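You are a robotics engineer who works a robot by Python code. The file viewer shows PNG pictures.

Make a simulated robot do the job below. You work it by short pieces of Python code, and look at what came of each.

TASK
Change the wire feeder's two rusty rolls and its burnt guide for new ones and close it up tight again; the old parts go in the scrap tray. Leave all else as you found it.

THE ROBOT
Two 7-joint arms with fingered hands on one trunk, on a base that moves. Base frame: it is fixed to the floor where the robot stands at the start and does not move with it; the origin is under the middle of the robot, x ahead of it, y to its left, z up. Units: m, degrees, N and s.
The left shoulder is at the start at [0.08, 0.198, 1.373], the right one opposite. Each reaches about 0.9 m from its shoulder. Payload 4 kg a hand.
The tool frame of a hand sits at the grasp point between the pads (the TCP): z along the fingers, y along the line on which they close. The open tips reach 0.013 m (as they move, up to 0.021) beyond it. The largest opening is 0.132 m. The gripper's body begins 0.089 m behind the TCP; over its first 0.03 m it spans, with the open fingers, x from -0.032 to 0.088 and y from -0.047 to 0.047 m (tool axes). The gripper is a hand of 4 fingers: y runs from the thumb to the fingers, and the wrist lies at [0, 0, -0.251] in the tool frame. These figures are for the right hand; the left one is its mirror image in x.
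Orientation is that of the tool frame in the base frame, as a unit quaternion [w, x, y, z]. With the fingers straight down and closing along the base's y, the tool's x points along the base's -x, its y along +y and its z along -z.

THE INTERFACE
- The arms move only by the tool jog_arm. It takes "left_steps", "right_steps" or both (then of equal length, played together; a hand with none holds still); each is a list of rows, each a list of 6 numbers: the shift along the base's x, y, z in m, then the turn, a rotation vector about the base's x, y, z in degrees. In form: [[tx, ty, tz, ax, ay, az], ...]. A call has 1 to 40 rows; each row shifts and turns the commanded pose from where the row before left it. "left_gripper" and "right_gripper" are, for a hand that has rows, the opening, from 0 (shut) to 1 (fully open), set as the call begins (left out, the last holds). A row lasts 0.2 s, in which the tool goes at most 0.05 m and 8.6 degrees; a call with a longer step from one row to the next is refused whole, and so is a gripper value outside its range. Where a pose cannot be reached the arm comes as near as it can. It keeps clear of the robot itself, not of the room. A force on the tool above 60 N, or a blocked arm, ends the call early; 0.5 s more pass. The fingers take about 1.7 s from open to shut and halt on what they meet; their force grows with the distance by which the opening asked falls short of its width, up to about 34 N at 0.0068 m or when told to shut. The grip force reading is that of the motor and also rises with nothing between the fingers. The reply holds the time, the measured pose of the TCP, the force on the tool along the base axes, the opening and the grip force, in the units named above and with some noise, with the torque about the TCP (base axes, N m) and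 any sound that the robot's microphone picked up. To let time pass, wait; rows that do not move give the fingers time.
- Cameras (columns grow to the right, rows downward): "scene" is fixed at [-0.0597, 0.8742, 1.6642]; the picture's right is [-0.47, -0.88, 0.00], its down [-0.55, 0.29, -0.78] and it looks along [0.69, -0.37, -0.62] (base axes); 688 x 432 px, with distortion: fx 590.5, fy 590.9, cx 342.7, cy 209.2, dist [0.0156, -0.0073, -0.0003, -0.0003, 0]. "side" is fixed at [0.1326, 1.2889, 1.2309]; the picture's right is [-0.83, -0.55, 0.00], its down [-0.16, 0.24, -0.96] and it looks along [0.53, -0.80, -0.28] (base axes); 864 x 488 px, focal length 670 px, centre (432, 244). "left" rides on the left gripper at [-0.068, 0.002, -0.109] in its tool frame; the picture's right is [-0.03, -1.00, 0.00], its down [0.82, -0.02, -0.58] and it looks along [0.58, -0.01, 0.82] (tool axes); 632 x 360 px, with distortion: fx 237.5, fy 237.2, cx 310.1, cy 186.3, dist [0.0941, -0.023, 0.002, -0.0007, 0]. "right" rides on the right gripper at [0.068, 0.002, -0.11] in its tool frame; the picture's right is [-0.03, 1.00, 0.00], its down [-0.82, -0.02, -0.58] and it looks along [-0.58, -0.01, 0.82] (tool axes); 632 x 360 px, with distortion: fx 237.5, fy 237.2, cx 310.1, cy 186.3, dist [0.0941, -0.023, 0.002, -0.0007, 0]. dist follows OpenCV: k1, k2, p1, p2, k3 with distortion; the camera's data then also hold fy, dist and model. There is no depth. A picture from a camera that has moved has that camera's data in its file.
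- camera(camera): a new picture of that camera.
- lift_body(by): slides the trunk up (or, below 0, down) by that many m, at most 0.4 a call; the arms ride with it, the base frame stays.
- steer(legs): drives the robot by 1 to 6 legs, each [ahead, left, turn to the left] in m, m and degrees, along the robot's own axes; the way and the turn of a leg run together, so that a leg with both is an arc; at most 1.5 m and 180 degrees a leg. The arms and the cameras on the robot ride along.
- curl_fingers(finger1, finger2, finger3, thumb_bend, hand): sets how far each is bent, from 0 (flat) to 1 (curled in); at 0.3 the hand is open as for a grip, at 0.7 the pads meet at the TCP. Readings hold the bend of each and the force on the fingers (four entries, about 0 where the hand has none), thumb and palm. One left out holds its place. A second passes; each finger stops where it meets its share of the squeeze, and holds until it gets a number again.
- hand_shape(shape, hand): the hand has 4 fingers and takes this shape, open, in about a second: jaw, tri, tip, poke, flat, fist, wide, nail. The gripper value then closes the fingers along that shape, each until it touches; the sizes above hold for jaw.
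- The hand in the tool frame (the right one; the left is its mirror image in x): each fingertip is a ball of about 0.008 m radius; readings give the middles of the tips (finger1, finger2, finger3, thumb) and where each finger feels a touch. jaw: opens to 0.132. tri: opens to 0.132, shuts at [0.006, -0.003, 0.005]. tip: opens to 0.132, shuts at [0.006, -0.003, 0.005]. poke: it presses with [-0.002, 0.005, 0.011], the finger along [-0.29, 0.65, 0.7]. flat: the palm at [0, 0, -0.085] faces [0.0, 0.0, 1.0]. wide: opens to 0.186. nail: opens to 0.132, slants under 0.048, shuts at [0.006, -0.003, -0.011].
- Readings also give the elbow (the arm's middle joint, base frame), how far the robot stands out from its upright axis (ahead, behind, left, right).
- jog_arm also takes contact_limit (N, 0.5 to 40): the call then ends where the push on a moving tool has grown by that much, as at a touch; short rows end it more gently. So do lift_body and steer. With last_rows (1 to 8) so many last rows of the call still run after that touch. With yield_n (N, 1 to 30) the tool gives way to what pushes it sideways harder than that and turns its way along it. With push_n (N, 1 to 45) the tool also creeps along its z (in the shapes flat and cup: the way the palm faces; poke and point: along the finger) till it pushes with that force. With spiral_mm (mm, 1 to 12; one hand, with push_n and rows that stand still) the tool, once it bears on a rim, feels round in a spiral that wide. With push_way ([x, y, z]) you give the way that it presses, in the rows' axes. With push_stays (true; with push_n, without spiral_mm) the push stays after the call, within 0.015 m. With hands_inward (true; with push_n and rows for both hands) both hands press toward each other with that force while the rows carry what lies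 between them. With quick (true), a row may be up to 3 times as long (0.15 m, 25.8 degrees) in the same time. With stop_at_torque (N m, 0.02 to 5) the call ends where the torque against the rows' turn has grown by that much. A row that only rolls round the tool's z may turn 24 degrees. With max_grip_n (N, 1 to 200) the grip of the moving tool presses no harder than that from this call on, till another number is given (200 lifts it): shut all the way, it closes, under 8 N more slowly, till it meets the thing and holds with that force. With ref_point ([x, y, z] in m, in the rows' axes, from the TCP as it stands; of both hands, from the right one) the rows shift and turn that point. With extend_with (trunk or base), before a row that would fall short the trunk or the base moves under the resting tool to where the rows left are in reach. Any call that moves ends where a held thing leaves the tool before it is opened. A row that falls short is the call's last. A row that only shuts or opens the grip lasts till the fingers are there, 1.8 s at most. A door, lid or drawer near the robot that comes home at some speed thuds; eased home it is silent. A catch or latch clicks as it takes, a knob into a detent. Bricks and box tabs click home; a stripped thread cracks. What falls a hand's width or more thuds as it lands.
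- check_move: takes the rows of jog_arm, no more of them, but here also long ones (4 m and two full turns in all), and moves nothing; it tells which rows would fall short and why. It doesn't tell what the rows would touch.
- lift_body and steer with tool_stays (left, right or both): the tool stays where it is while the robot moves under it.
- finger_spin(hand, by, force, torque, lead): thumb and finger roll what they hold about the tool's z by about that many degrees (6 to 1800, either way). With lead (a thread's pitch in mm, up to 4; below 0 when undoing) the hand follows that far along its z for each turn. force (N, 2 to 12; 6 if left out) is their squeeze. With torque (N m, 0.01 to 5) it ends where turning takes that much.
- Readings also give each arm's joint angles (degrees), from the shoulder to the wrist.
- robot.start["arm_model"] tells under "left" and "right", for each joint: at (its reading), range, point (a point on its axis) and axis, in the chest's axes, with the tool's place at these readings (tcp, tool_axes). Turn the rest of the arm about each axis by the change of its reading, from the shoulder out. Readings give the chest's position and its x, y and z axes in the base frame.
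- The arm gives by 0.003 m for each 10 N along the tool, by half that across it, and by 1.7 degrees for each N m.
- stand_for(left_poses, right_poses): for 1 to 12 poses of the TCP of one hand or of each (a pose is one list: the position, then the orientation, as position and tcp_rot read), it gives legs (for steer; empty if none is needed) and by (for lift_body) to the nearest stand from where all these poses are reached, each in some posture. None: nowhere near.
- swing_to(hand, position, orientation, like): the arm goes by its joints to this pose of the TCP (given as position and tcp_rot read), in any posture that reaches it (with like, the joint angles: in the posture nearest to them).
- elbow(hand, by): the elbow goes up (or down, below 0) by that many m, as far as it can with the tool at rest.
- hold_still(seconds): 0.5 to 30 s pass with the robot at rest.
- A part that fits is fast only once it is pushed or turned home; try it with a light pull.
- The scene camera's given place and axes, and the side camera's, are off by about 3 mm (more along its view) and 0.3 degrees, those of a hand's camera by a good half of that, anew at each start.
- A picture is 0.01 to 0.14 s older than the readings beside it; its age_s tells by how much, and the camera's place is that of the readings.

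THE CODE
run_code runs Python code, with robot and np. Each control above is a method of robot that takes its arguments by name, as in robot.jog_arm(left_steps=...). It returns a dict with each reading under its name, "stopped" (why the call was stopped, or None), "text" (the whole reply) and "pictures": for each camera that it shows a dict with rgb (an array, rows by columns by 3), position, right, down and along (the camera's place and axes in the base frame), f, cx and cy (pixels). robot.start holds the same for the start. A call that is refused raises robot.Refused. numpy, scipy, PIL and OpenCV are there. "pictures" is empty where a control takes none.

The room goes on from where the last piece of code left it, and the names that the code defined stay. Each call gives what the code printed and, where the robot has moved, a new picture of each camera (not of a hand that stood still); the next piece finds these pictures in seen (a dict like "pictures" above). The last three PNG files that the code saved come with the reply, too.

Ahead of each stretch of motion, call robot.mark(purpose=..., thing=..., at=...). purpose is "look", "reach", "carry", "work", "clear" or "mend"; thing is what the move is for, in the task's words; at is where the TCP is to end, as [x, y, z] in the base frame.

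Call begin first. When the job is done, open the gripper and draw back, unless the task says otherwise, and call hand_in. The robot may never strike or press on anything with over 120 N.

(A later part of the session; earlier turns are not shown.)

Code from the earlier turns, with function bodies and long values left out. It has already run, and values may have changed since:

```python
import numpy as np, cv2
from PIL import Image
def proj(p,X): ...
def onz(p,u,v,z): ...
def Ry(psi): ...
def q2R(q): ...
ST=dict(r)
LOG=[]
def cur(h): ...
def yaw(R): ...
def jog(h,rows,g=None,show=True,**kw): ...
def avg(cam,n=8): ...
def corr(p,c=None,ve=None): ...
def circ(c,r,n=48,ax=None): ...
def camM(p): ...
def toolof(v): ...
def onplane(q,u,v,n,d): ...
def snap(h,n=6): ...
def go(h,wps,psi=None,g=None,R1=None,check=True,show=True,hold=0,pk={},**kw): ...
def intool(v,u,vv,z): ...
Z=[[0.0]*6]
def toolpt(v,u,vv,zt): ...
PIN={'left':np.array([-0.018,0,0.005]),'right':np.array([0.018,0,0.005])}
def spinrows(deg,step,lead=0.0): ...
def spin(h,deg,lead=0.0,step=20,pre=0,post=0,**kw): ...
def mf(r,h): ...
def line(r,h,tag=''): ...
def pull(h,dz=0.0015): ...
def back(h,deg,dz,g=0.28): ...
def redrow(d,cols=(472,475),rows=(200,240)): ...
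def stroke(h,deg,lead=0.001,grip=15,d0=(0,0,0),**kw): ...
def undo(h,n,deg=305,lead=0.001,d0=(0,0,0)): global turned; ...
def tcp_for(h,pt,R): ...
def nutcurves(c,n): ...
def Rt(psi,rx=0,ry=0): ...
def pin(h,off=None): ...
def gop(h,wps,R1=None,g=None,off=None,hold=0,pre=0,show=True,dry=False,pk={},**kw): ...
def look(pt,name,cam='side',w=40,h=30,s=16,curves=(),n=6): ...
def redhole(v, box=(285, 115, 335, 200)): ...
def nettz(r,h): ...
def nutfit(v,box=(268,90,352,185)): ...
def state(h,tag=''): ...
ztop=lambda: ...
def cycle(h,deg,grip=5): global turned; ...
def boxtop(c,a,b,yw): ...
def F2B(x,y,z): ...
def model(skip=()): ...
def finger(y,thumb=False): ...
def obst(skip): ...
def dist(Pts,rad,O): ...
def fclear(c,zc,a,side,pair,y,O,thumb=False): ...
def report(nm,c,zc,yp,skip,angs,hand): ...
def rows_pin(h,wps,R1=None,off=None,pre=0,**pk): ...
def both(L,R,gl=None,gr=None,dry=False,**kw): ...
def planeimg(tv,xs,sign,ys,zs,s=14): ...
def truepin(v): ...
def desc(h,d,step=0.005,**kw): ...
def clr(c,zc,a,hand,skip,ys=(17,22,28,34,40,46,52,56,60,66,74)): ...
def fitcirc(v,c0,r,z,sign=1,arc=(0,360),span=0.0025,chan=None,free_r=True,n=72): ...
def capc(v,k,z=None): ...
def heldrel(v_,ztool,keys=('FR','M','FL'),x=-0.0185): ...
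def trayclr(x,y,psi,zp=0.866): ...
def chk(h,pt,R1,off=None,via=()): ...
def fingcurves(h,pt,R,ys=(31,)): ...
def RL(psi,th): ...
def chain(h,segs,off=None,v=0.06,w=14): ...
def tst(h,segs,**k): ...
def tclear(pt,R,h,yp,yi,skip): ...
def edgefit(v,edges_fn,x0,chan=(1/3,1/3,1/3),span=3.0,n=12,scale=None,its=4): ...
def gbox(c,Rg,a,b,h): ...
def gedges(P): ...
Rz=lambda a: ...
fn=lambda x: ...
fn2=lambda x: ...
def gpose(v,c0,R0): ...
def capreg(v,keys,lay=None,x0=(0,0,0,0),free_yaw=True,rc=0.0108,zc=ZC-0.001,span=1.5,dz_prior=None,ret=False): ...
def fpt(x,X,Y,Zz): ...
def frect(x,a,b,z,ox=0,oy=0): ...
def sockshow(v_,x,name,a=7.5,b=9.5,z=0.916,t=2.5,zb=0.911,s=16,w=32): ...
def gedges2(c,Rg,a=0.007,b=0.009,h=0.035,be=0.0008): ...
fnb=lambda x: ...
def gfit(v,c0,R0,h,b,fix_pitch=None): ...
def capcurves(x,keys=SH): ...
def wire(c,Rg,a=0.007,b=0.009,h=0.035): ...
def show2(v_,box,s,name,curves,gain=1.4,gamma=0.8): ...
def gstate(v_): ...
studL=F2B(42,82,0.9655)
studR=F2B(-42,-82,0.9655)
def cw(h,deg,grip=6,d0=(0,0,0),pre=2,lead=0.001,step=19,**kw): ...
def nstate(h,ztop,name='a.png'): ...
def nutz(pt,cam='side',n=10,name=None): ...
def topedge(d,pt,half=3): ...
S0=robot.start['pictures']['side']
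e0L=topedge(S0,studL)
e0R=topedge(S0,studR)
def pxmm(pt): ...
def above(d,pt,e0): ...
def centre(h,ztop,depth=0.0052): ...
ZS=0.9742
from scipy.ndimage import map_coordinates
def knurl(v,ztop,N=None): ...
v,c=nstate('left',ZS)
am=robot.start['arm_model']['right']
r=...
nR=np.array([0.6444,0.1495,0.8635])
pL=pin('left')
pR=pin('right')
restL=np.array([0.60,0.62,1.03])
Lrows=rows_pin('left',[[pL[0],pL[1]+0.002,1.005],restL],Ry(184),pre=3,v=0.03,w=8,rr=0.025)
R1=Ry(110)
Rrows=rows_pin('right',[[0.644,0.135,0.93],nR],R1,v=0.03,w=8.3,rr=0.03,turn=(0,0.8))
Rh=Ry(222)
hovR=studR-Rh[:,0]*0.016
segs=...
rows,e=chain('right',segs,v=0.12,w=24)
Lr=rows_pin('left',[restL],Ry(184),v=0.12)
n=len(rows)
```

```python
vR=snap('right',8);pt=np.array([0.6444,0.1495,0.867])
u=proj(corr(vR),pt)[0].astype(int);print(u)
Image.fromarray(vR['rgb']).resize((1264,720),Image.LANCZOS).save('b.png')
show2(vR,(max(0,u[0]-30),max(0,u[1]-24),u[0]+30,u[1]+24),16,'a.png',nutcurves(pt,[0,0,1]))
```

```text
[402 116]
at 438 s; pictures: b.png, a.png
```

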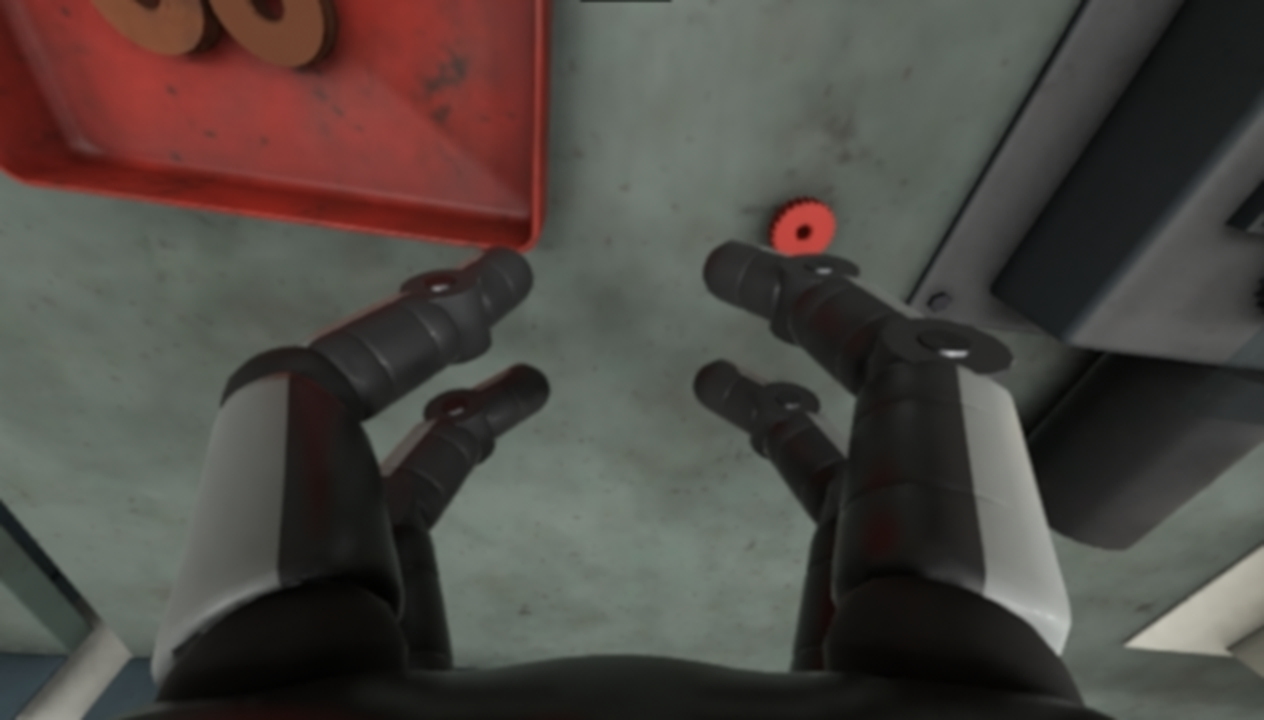

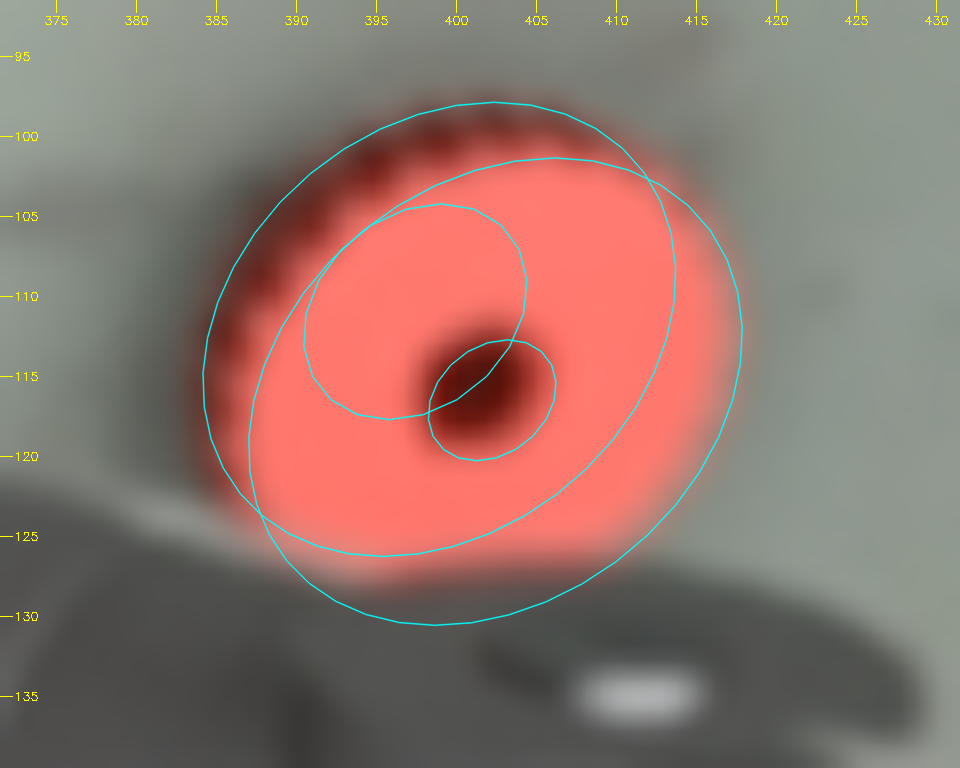

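```python
nR=np.array([0.6438,0.149,0.8635])
Rrows=rows_pin('right',[[nR[0],nR[1],0.925],nR],Ry(110),v=0.03,w=8.3,rr=0.03,turn=(0,0.8))
robot.mark(purpose='reach',thing='right cover nut',at=tcp_for('right',nR,Ry(110)).round(4).tolist())
r=both(Lrows,Rrows,gl=0.30,gr=0.29,max_grip_n=4)
v=snap('right',6)
c,rr_,e,n=fitcirc(v,nR,0.0135,0.867,sign=1,chan=[1,-1,0]);p_,R_=toolof(v)
print('nut',c,rr_,e,n,'truepin',truepin(v),'d tool',R_.T@(c-truepin(v))*1e3,redhole(v),ST['right_fingertips'])
show2(v,(250,90,370,200),8,'a.png',[circ(c,rr_)])
dd=avg('side',10);print('left nut above start height, mm',above(dd,studL,e0L))
u=proj(corr(dd),studL)[0].astype(int);show2(dd,(u[0]-24,u[1]-22,u[0]+24,u[1]+14),20,'b.png',[])
s0=dict(S0,cam='side');s0['rgbf']=S0['rgb'].astype(np.float32);show2(s0,(u[0]-24,u[1]-22,u[0]+24,u[1]+14),20,'c.png',[])
```

```text
L t 442.1 [0.6163 0.6212 1.0349] yaw 183 F [1.0, -0.5, -0.5] mean None T [0.01, 0.02, -0.01] ff [0.0, 0.1, 0.1, 0.0, 0.0, 0.0] J7 -5.6  []
R t 442.1 [0.6374 0.1655 0.8676] yaw 110 F [-0.1, 1.2, -0.2] mean None T [-0.01, -0.01, -0.02] ff [0.1, 0.1, 0.0, 0.0, 0.0, 0.1] J7 -32.9  []
nut [0.6463 0.1504 0.867 ] 0.01373182068228119 0.10580121151534255 72 truepin [0.6442 0.1487 0.8642] d tool [-0.8152 -2.5812 -2.7732] (array([304.3881, 142.1503]), np.int32(143)) [[0.018, 0.0276, 0.0052], [-0.0184, 0.0273, 0.0057], [-0.0183, -0.0269, 0.0052], [0.0181, -0.0268, 0.0063]]
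left nut above start height, mm -0.046937375201595355
at 442 s; pictures: scene, right, left, side, a.png, b.png, c.png
```

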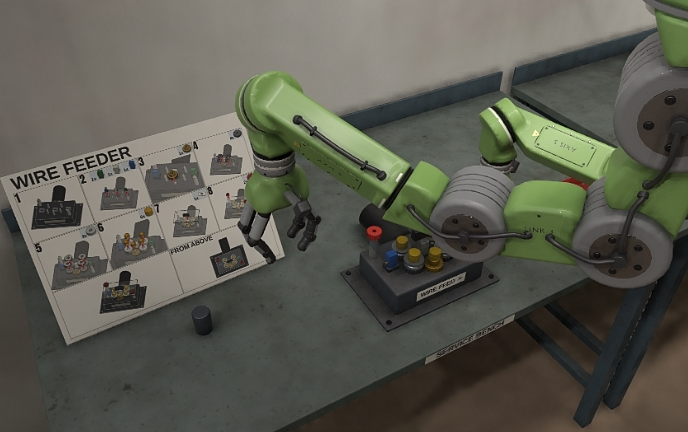

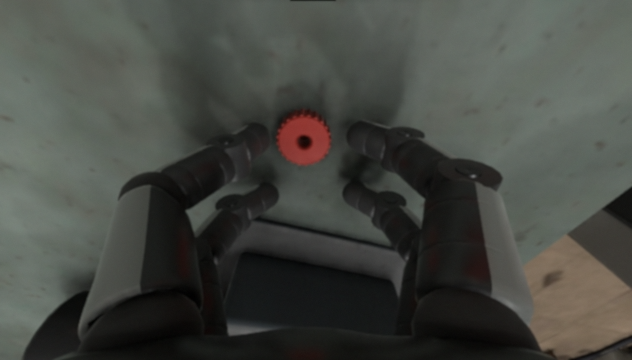

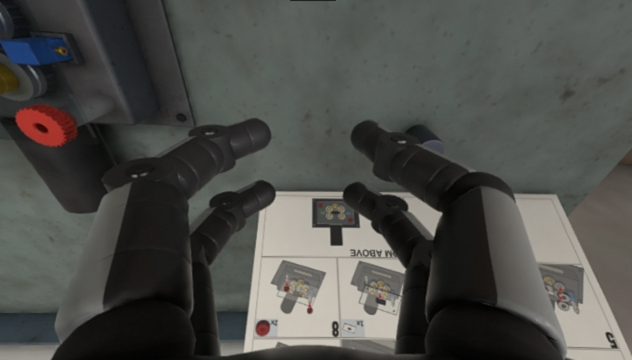

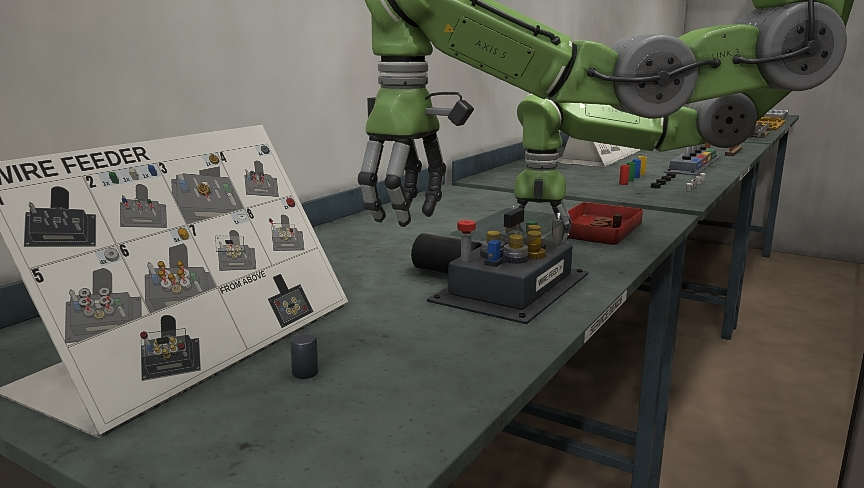

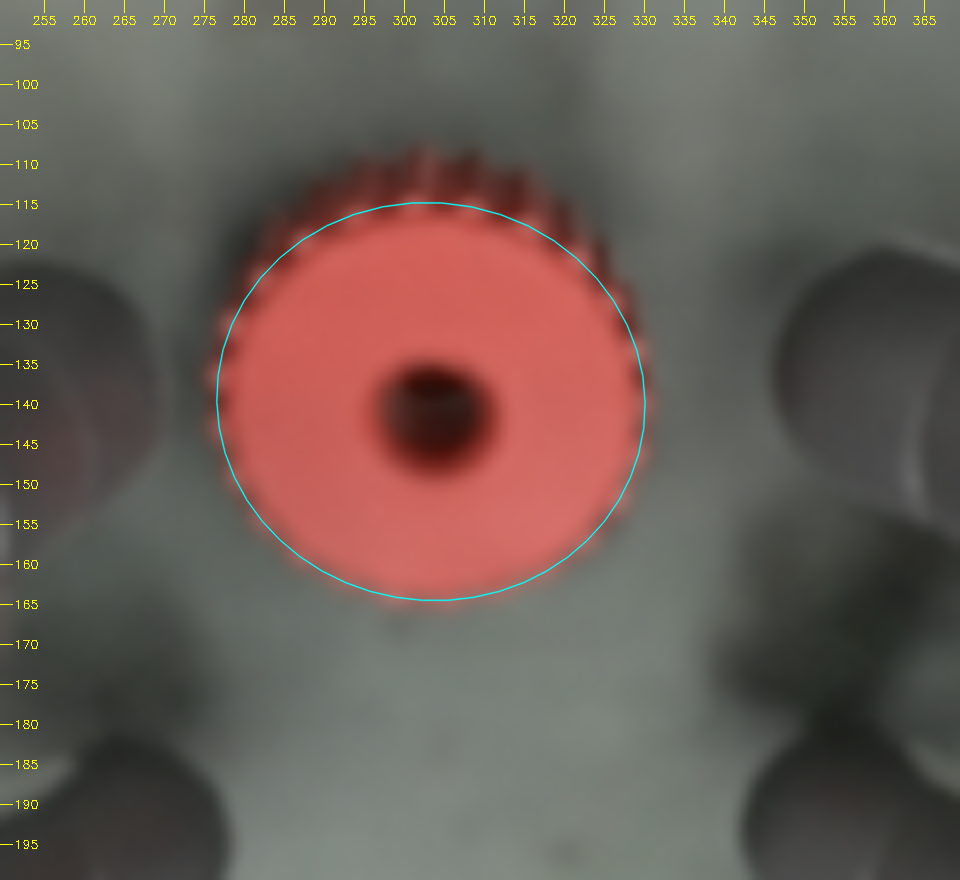

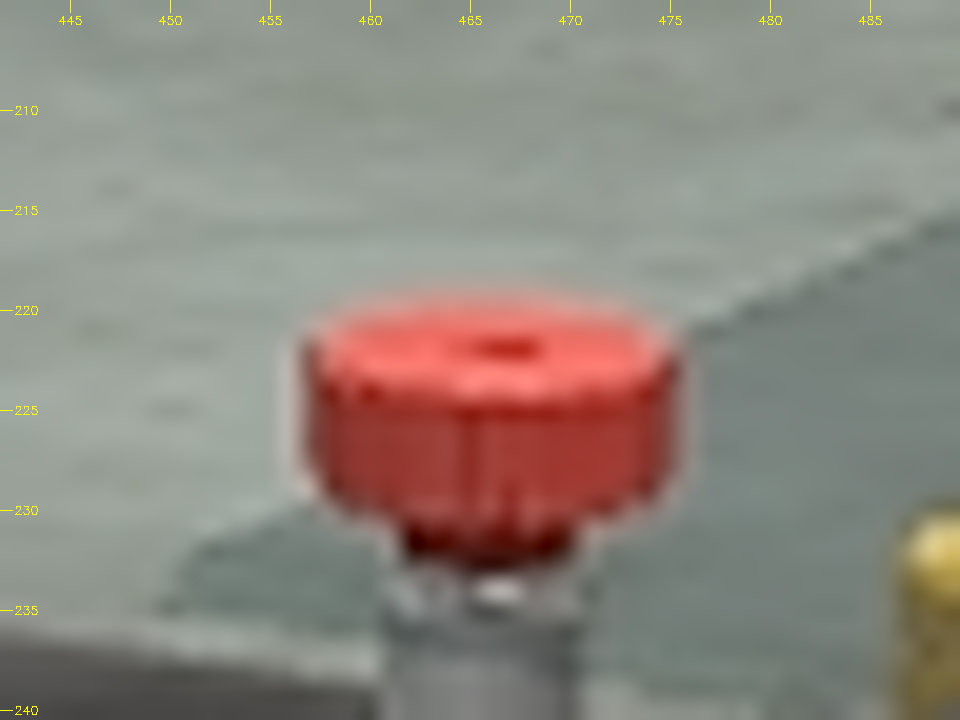

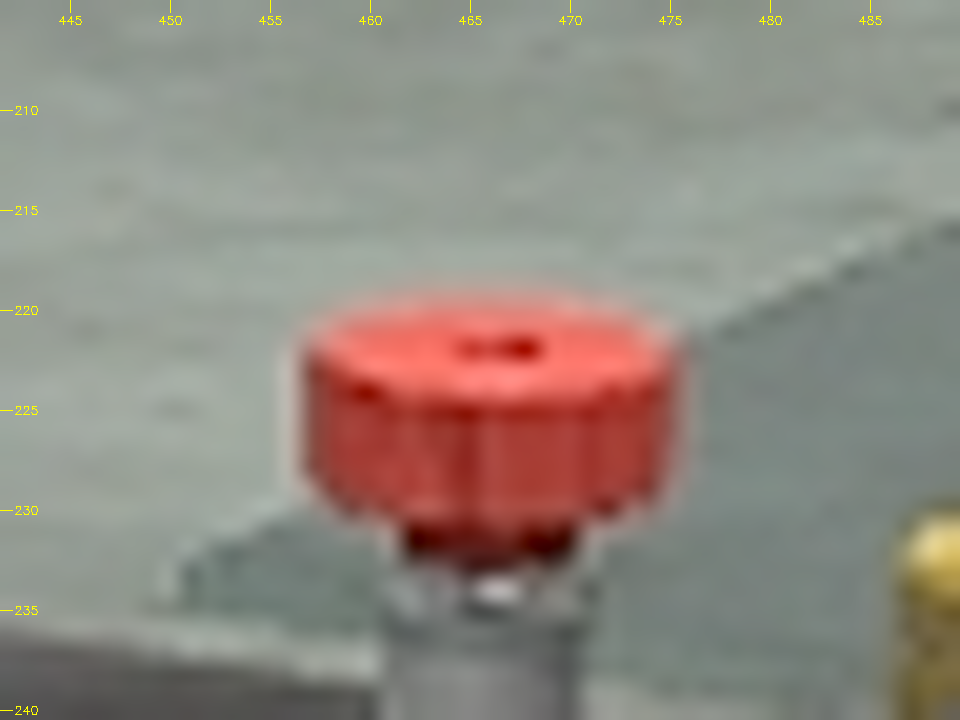

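```python
p,R=cur('right');d=R[:,1]*(-0.0024)+R[:,0]*(-0.0006);d[2]=-0.0018
robot.mark(purpose='reach',thing='right cover nut',at=(p+d).round(4).tolist())
r=jog('right',[list(map(float,d))+[0,0,0]]+Z*3,g=0.08,max_grip_n=4)
v=snap('right',6)
c,rr_,e,n=fitcirc(v,c,0.0135,0.867,sign=1,chan=[1,-1,0])
p_,R_=toolof(v)
print('nut',c,rr_,e,n,'truepin',truepin(v),'d tool',R_.T@(c-truepin(v))*1e3,redhole(v))
show2(v,(250,90,370,200),8,'a.png',[circ(c,rr_)])
```

```text
right t 443.1 p [0.639  0.1659 0.8663] yaw 109.8 z [-0.001 -0.002 -1.   ] F [-0.1, -0.3, 1.0] T [0.01, 0.01, 0.0] w 0.0174 gf 4.0 stop None
   ff [4.3, 0.0, 0.0, 0.0, 4.8, 0.0] tips [[0.0178, 0.0208, 0.0061], [-0.0176, 0.0129, 0.0039], [-0.0173, -0.0131, 0.005], [0.0176, -0.0168, 0.0062]] J [-29.3, 9.2, 23.9, 65.1, 138.2, 121.5, -32.4]
   > left_mean force: [0.12, -0.22, -0.11]
   > right_mean force: [0.01, -0.26, 1.13]
   > right_touch: [[0.0186, 0.0151, 0.0062], -, -, [0.0186, -0.0108, 0.0057]]
   > right joints allow a turn about the tool's z of: [200.0, -140.0]
nut [0.6437 0.1493 0.867 ] 0.013670440003054674 0.1266128385564811 72 truepin [0.646  0.149  0.8622] d tool [-1.0679  2.0228 -4.7565] (array([312.9755, 143.7797]), np.int32(143))
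at 443 s; pictures: scene, right, side, a.png
```

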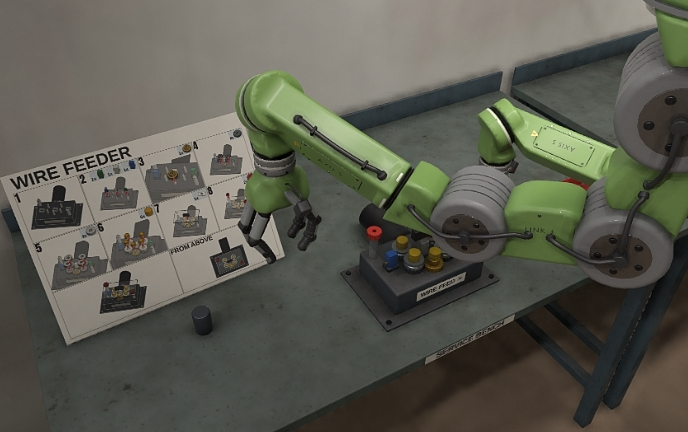

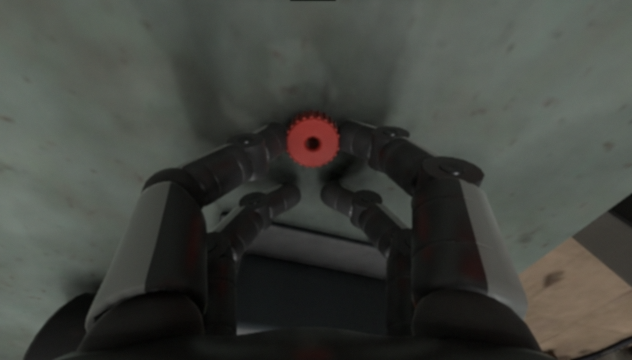

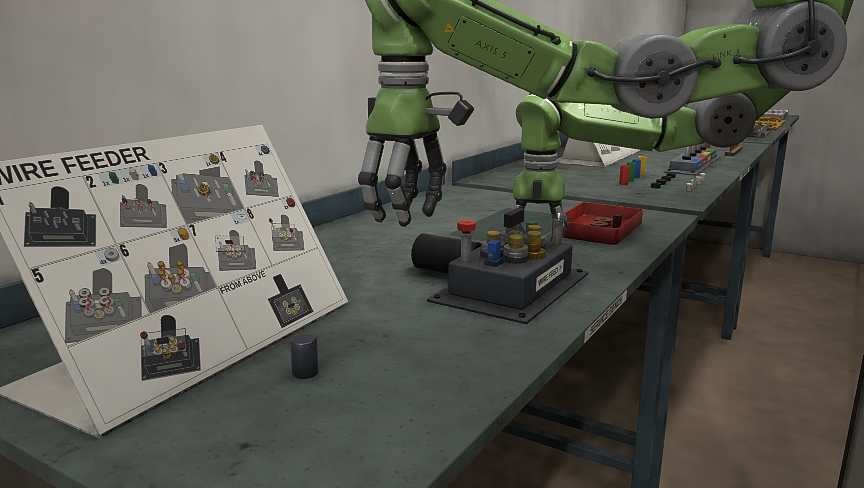

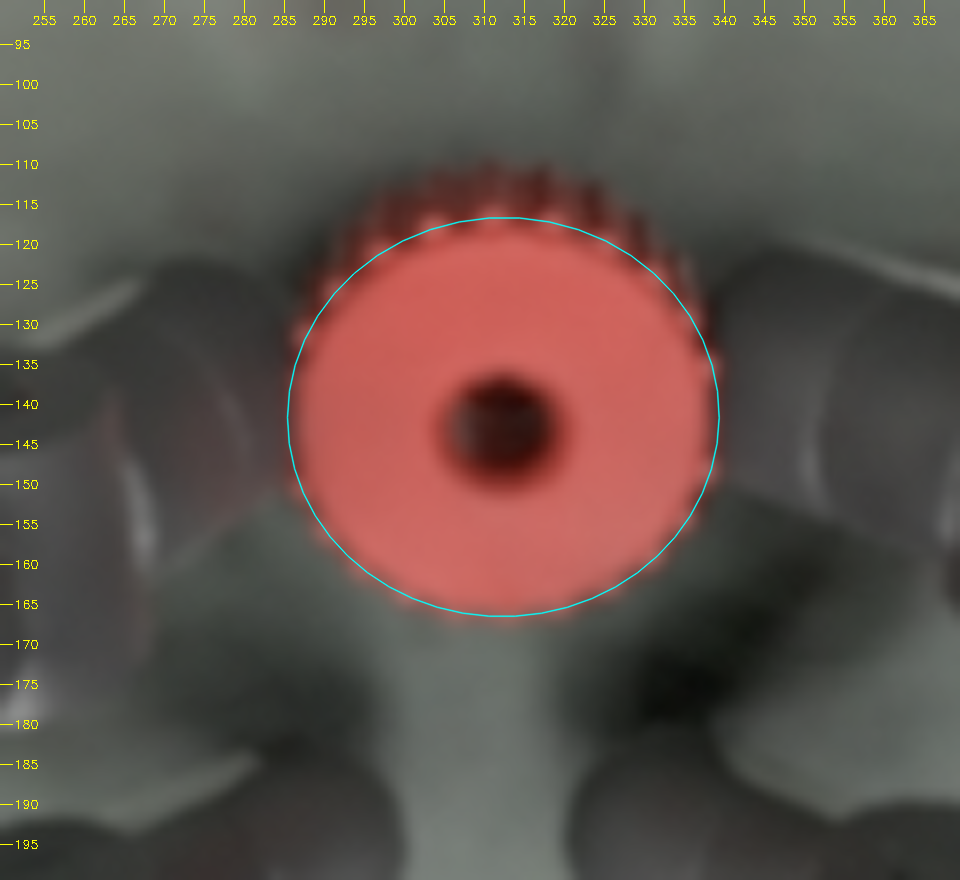

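```python
nutoff=R_.T@(c-p_);print(nutoff)
Rh=Ry(222);hovR=studR-Rh[:,0]*0.016;hovR[2]=0.985
p0=pin('right')
robot.mark(purpose='carry',thing='right cover nut',at=tcp_for('right',hovR,Rh).round(4).tolist())
r=gop('right',[[p0[0],p0[1],0.93],[0.605,0.195,0.992],hovR],Rh,pk=dict(v=0.03,w=8.3,rr=0.035,turn=(0.06,0.98)))
v=snap('right',8);p_,R_=toolof(v)
cs=[circ(p_+R_@nutoff,0.0135),circ(studR,0.0025),circ(studR-[0,0,0.011],0.008)]
show2(v,(260,60,360,175),8,'a.png',cs)
show2(v,(260,60,360,175),8,'b.png',[])
print(redhole(v),proj(corr(v),studR),proj(corr(v),studR-[0,0,0.011]),proj(corr(v),p_+R_@nutoff))
```

```text
[0.0169 0.002  0.0002]
right t 447.2 p [0.5311 0.245  0.9892] yaw 221.9 z [-0.002 -0.005 -1.   ] F [0.0, -0.5, 0.3] T [-0.01, 0.02, 0.02] w 0.0171 gf 4.3 stop None
   ff [4.9, 0.0, 0.0, 0.1, 4.9, 0.1] tips [[0.0178, 0.0208, 0.0061], [-0.0183, 0.0107, 0.0033], [-0.0182, -0.0112, 0.0025], [0.0176, -0.0168, 0.0062]] J [-46.3, -13.1, 68.2, 55.6, 122.8, 144.2, -142.8]
   > right_touch: [[0.0178, 0.0154, 0.0057], -, -, [0.0198, -0.0112, 0.0066]]
   > right joints allow a turn about the tool's z of: [330.0, -40.0]
(array([312.4854, 143.0328]), np.int32(137)) [[309.7356  97.2319]] [[309.8321  91.7431]] [[312.3984 143.3797]]
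at 447 s; pictures: scene, right, side, a.png, b.png
```

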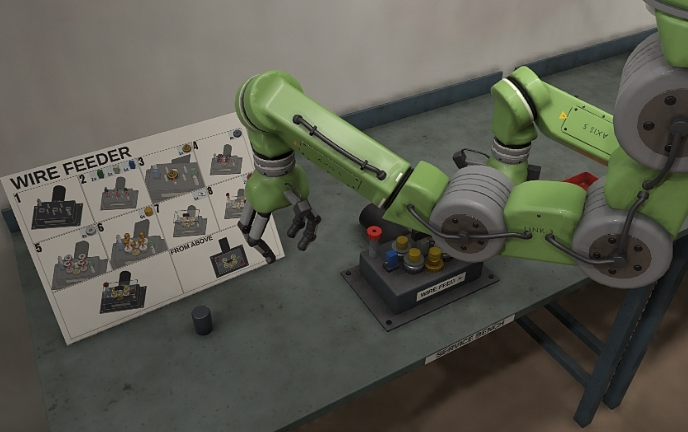

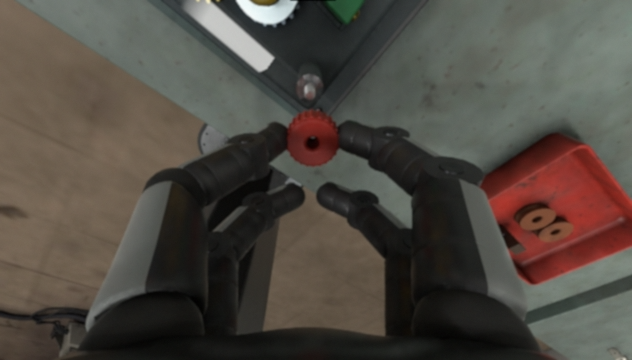

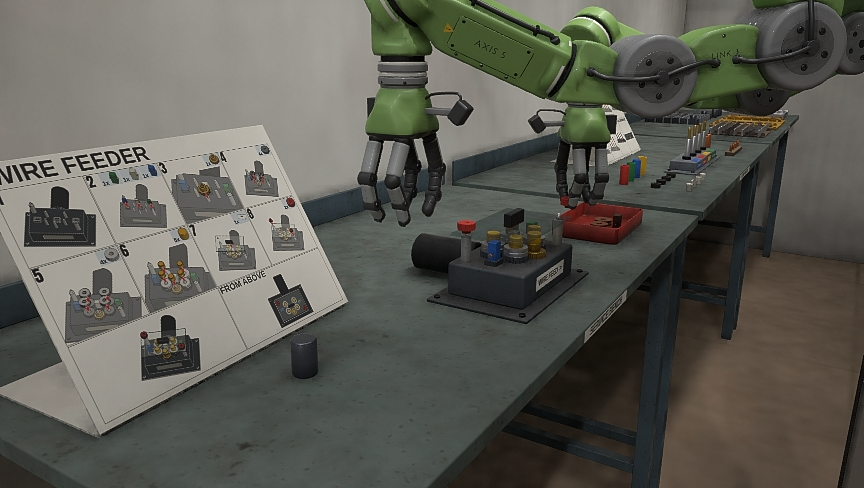

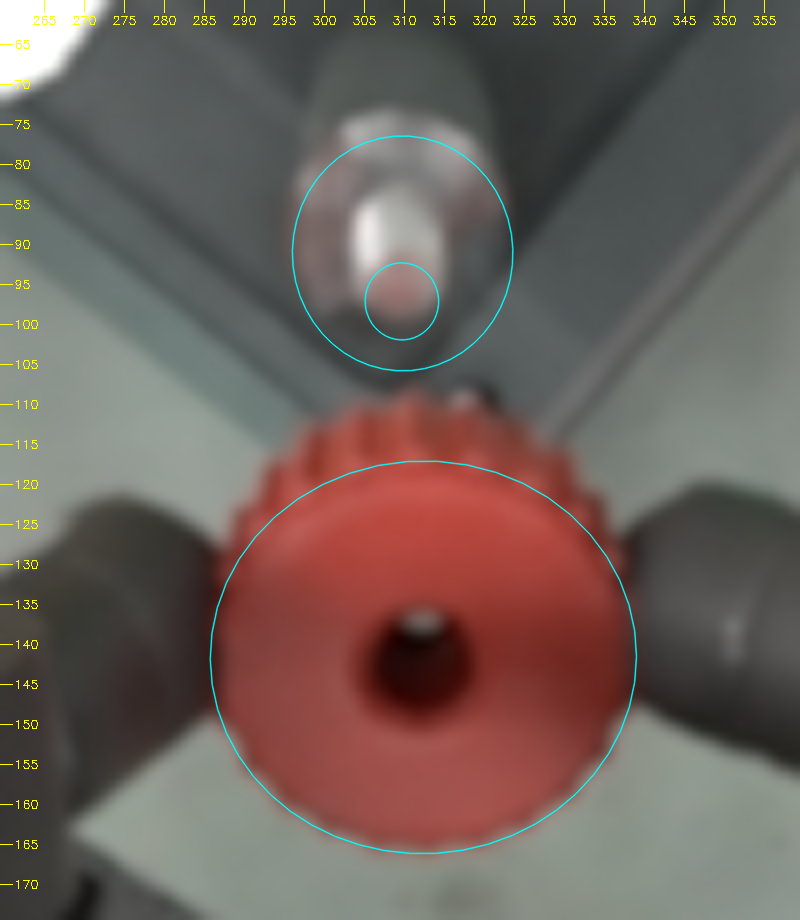

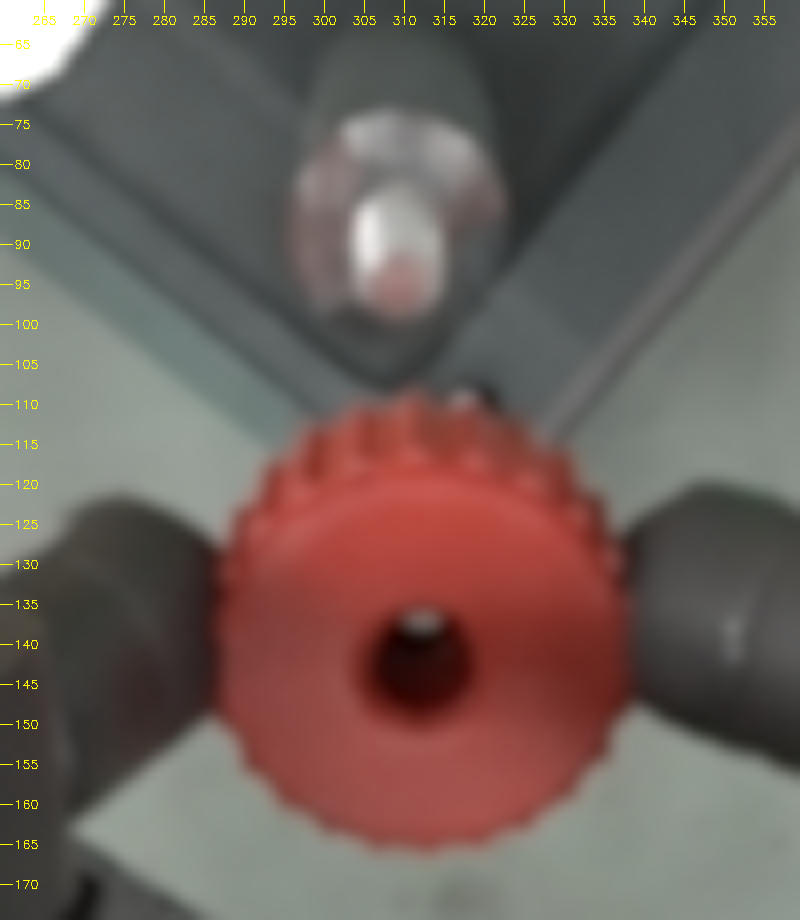

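```python
q=corr(v)
s1=onz(q,309.3,95.1,0.9655);s2=onz(q,309.3,88.4,0.9545)
ztop_=(p_+R_@nutoff)[2]
nt=onz(q,312.0,142.8,ztop_)
print(s1,s2,nt,p_+R_@nutoff)
nutoff=R_.T@(nt-p_);print(nutoff)
tgt=0.6*s1+0.4*s2
nb=nt+R_[:,2]*0.016
d=tgt-nb;print('d',d*1e3,'nut bottom',nb)
dz=0.9605-nb[2]
rows=[[d[0]*a,d[1]*a,b,0,0,0] for a,b in [(0.3,-0.0005),(0.45,-0.001),(0.25,-0.002)]]
rest=dz+0.0035;N=6
rows+=[[0,0,rest/N,0,0,0]]*N
rows=[[float(x) for x in r_] for r_ in rows]
robot.mark(purpose='carry',thing='right cover nut',at=(cur('right')[0]+[d[0],d[1],dz+0.002]).round(4).tolist())
r=jog('right',rows,contact_limit=2.0)
v=snap('right',8);p_,R_=toolof(v);print('nut top',p_+R_@nutoff,'pin',pin('right'),redhole(v))
show2(v,(260,75,360,190),8,'a.png',[circ(p_+R_@nutoff,0.0135),circ(studR,0.0025)])
dd=avg('side',10);u=proj(corr(dd),studR)[0].astype(int);show2(dd,(u[0]-24,u[1]-22,u[0]+24,u[1]+14),20,'b.png',nutcurves(np.r_[studR[:2],0.9795],[0,0,1]))
show2(s0,(u[0]-24,u[1]-22,u[0]+24,u[1]+14),20,'c.png',nutcurves(np.r_[studR[:2],ZS],[0,0,1]))
```

```text
[0.5557 0.2691 0.9655] [0.5562 0.2696 0.9545] [0.544 0.257 0.989] [0.5439 0.2567 0.989 ]
[0.0173 0.0018 0.0002]
d [ 12.026   12.3446 -11.9219] nut bottom [0.5439 0.257  0.973 ]
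right t 449.9 p [0.542  0.2578 0.9788] yaw 222.3 z [-0.003  0.001 -1.   ] F [-0.8, -1.3, 0.6] T [-0.01, 0.01, -0.02] w 0.0169 gf 4.1 stop stopped in row 9 (right hand): the force on the tool changed by as much as was asked; the commanded pose now lies on the row's line, as far along as the tool got
   ff [5.4, 0.0, 0.1, 0.0, 4.8, 0.0] tips [[0.0178, 0.0208, 0.0061], [-0.0183, 0.0107, 0.0033], [-0.0182, -0.0112, 0.0025], [0.0176, -0.0168, 0.0062]] J [-46.2, -7.8, 63.0, 54.0, 125.9, 140.4, -140.4]
   > right_touch: [[0.019, 0.0149, 0.0061], -, -, [0.0172, -0.0116, 0.0065]]
   > right joints allow a turn about the tool's z of: [330.0, -40.0]
   > stopped in row 9 (right hand): the force on the tool changed by as much as was asked; the commanded pose now lies on the row's line, as far along as the tool got
nut top [0.5573 0.2688 0.9783] pin [0.5553 0.2699 0.9738] (array([312.2   , 144.4333]), np.int32(120))
at 450 s; pictures: scene, right, side, a.png, b.png, c.png
```

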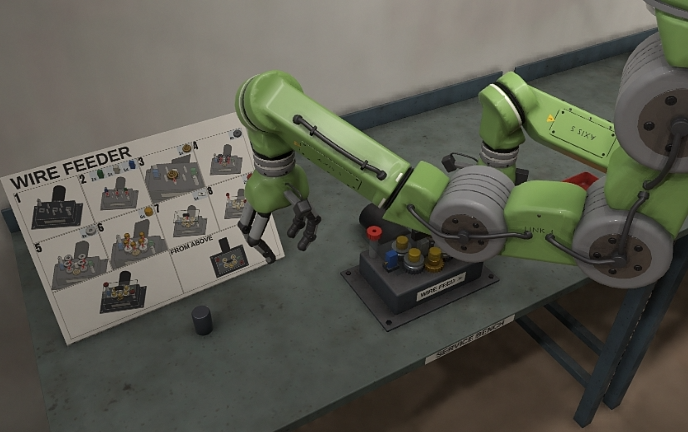

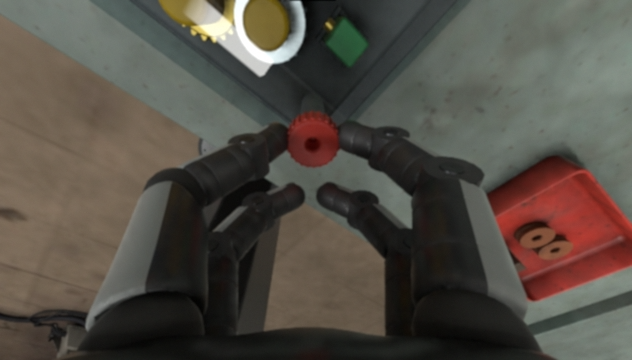

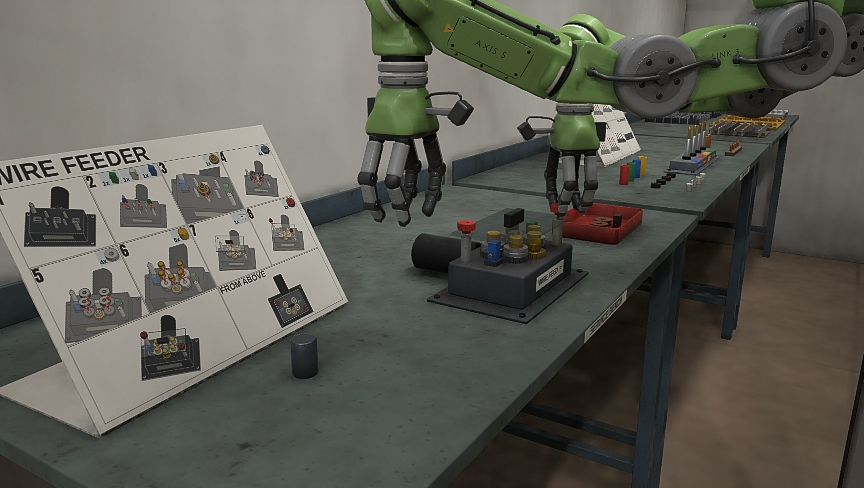

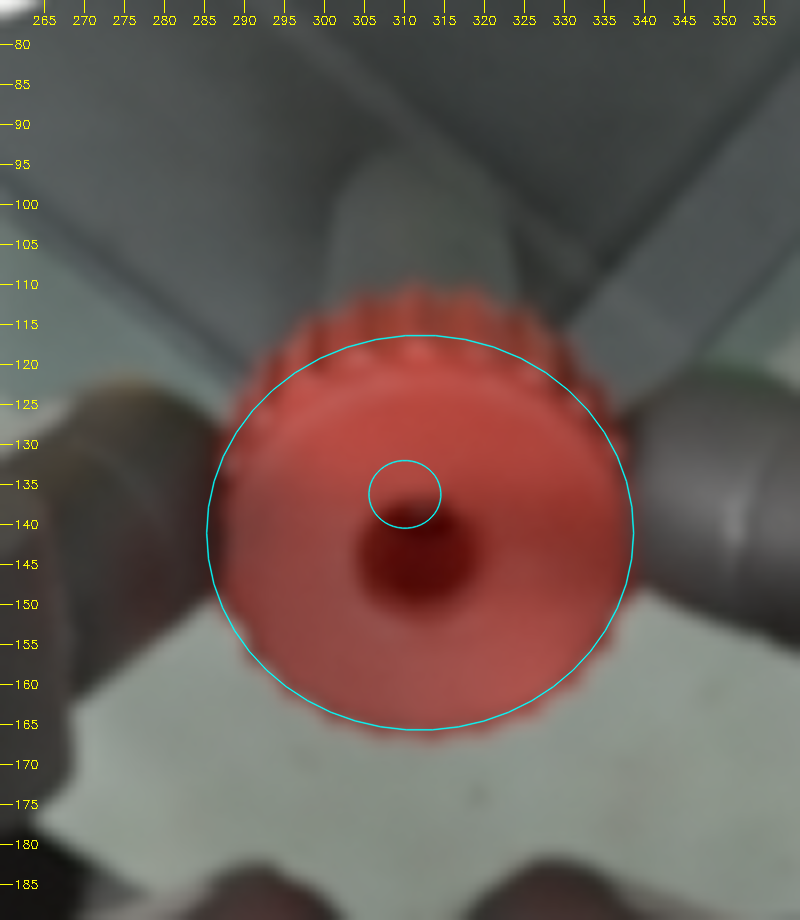

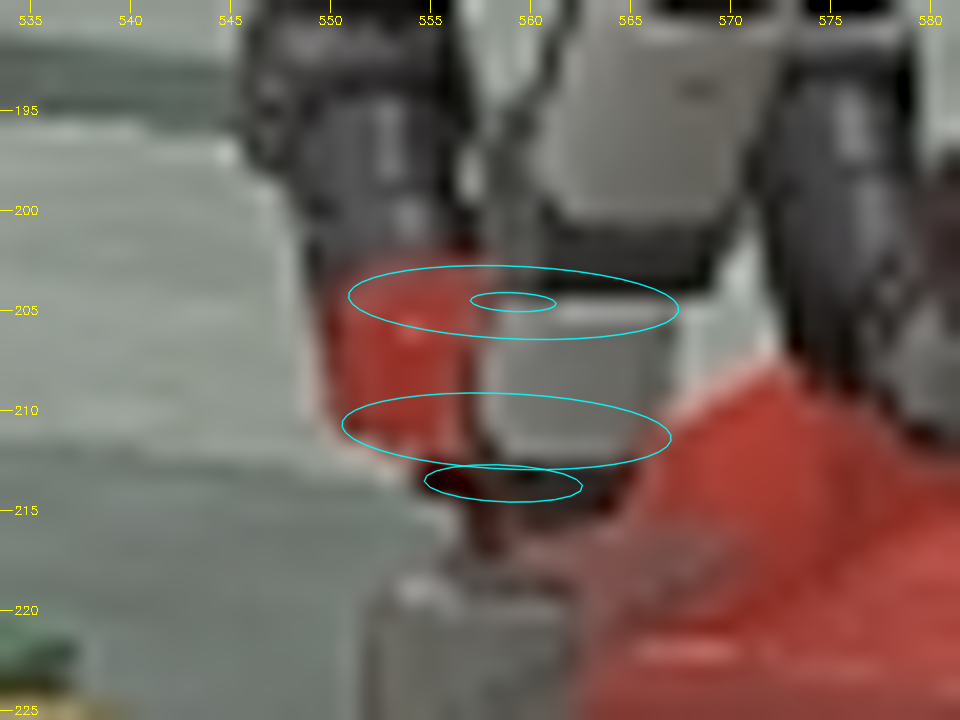

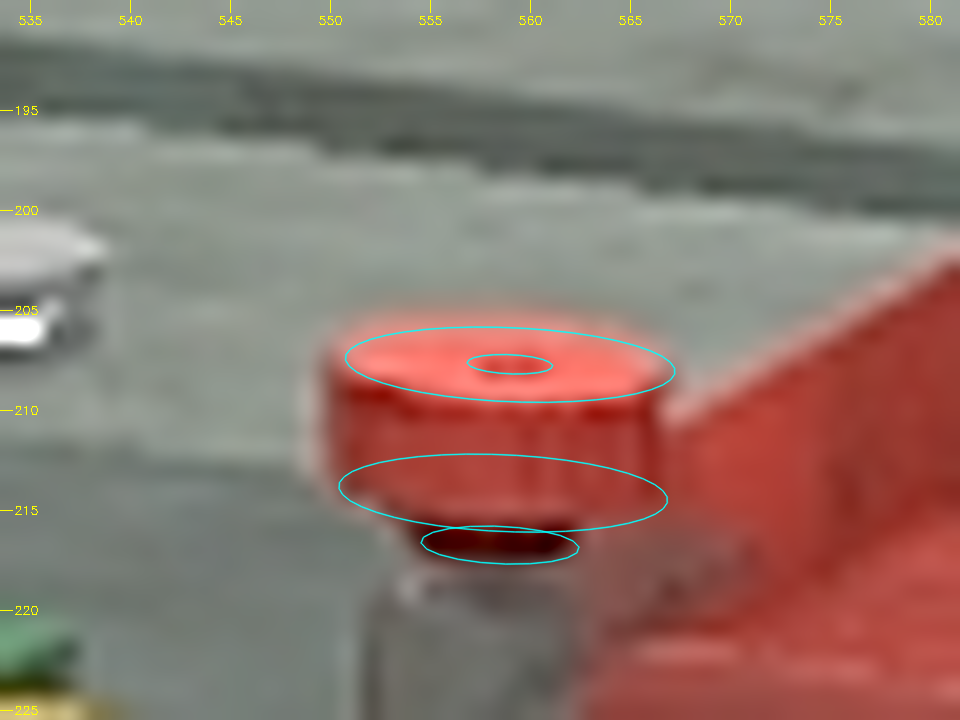

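```python
def cw(h,deg,grip=6,d0=(0,0,0),pre=2,lead=0.001,step=19,off=None,**kw):
    ref=(cur(h)[1]@(PIN[h] if off is None else np.array(off))).tolist()
    rows=[list(map(float,d0))+[0,0,0]]+Z*max(0,pre-1)+spinrows(-deg,step,lead)
    r=jog(h,rows,g=0.08,max_grip_n=grip,quick=True,ref_point=ref,show=False,**kw);line(r,h,'cw');return r
robot.mark(purpose='work',thing='right cover nut',at=tcp_for('right',[0.5555,0.2685,0.972],Ry(-80)).round(4).tolist())
r=cw('right',302,grip=6,d0=(-0.0004,-0.0004,-0.0006),pre=1,off=(0.0172,0.0015,0.005))
print([l for l in r['text'].split('\n') if 'allow' in l or 'stopped' in l or 'short' in l],r['right_joint angles'],r['right_fingertips'])
v,c=nstate('right',0.9785)
dd=avg('side',10);print('above',above(dd,studR,e0R))
show2(dd,(u[0]-24,u[1]-22,u[0]+24,u[1]+14),20,'b.png',nutcurves(np.r_[studR[:2],0.9785],[0,0,1]))
```

```text
cw t 454.2 [0.5568 0.2506 0.9767] yaw 280 F [-0.6, -1.8, 2.0] mean None T [0.03, -0.01, 0.04] ff [6.9, 0.0, 0.0, 0.0, 7.0, 0.1] J7 138.5  []
["right joints allow a turn about the tool's z of: [30.0, -340.0]"] [-44.2, 10.5, 24.0, 84.0, 104.5, 165.3, 138.5] [[0.0177, 0.0204, 0.0042], [-0.019, 0.0072, 0.0022], [-0.0177, -0.0082, 0.0019], [0.0176, -0.0168, 0.0062]]
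  nut [0.5562 0.271  0.9785] r 14.34 e 0.51 tool mm [ 0.12  1.9  -7.17] hole [312.3 145.6] pin [0.5536 0.2683 0.9717]
above 4.259856204273902
at 454 s; pictures: scene, right, side, a.png, b.png
```

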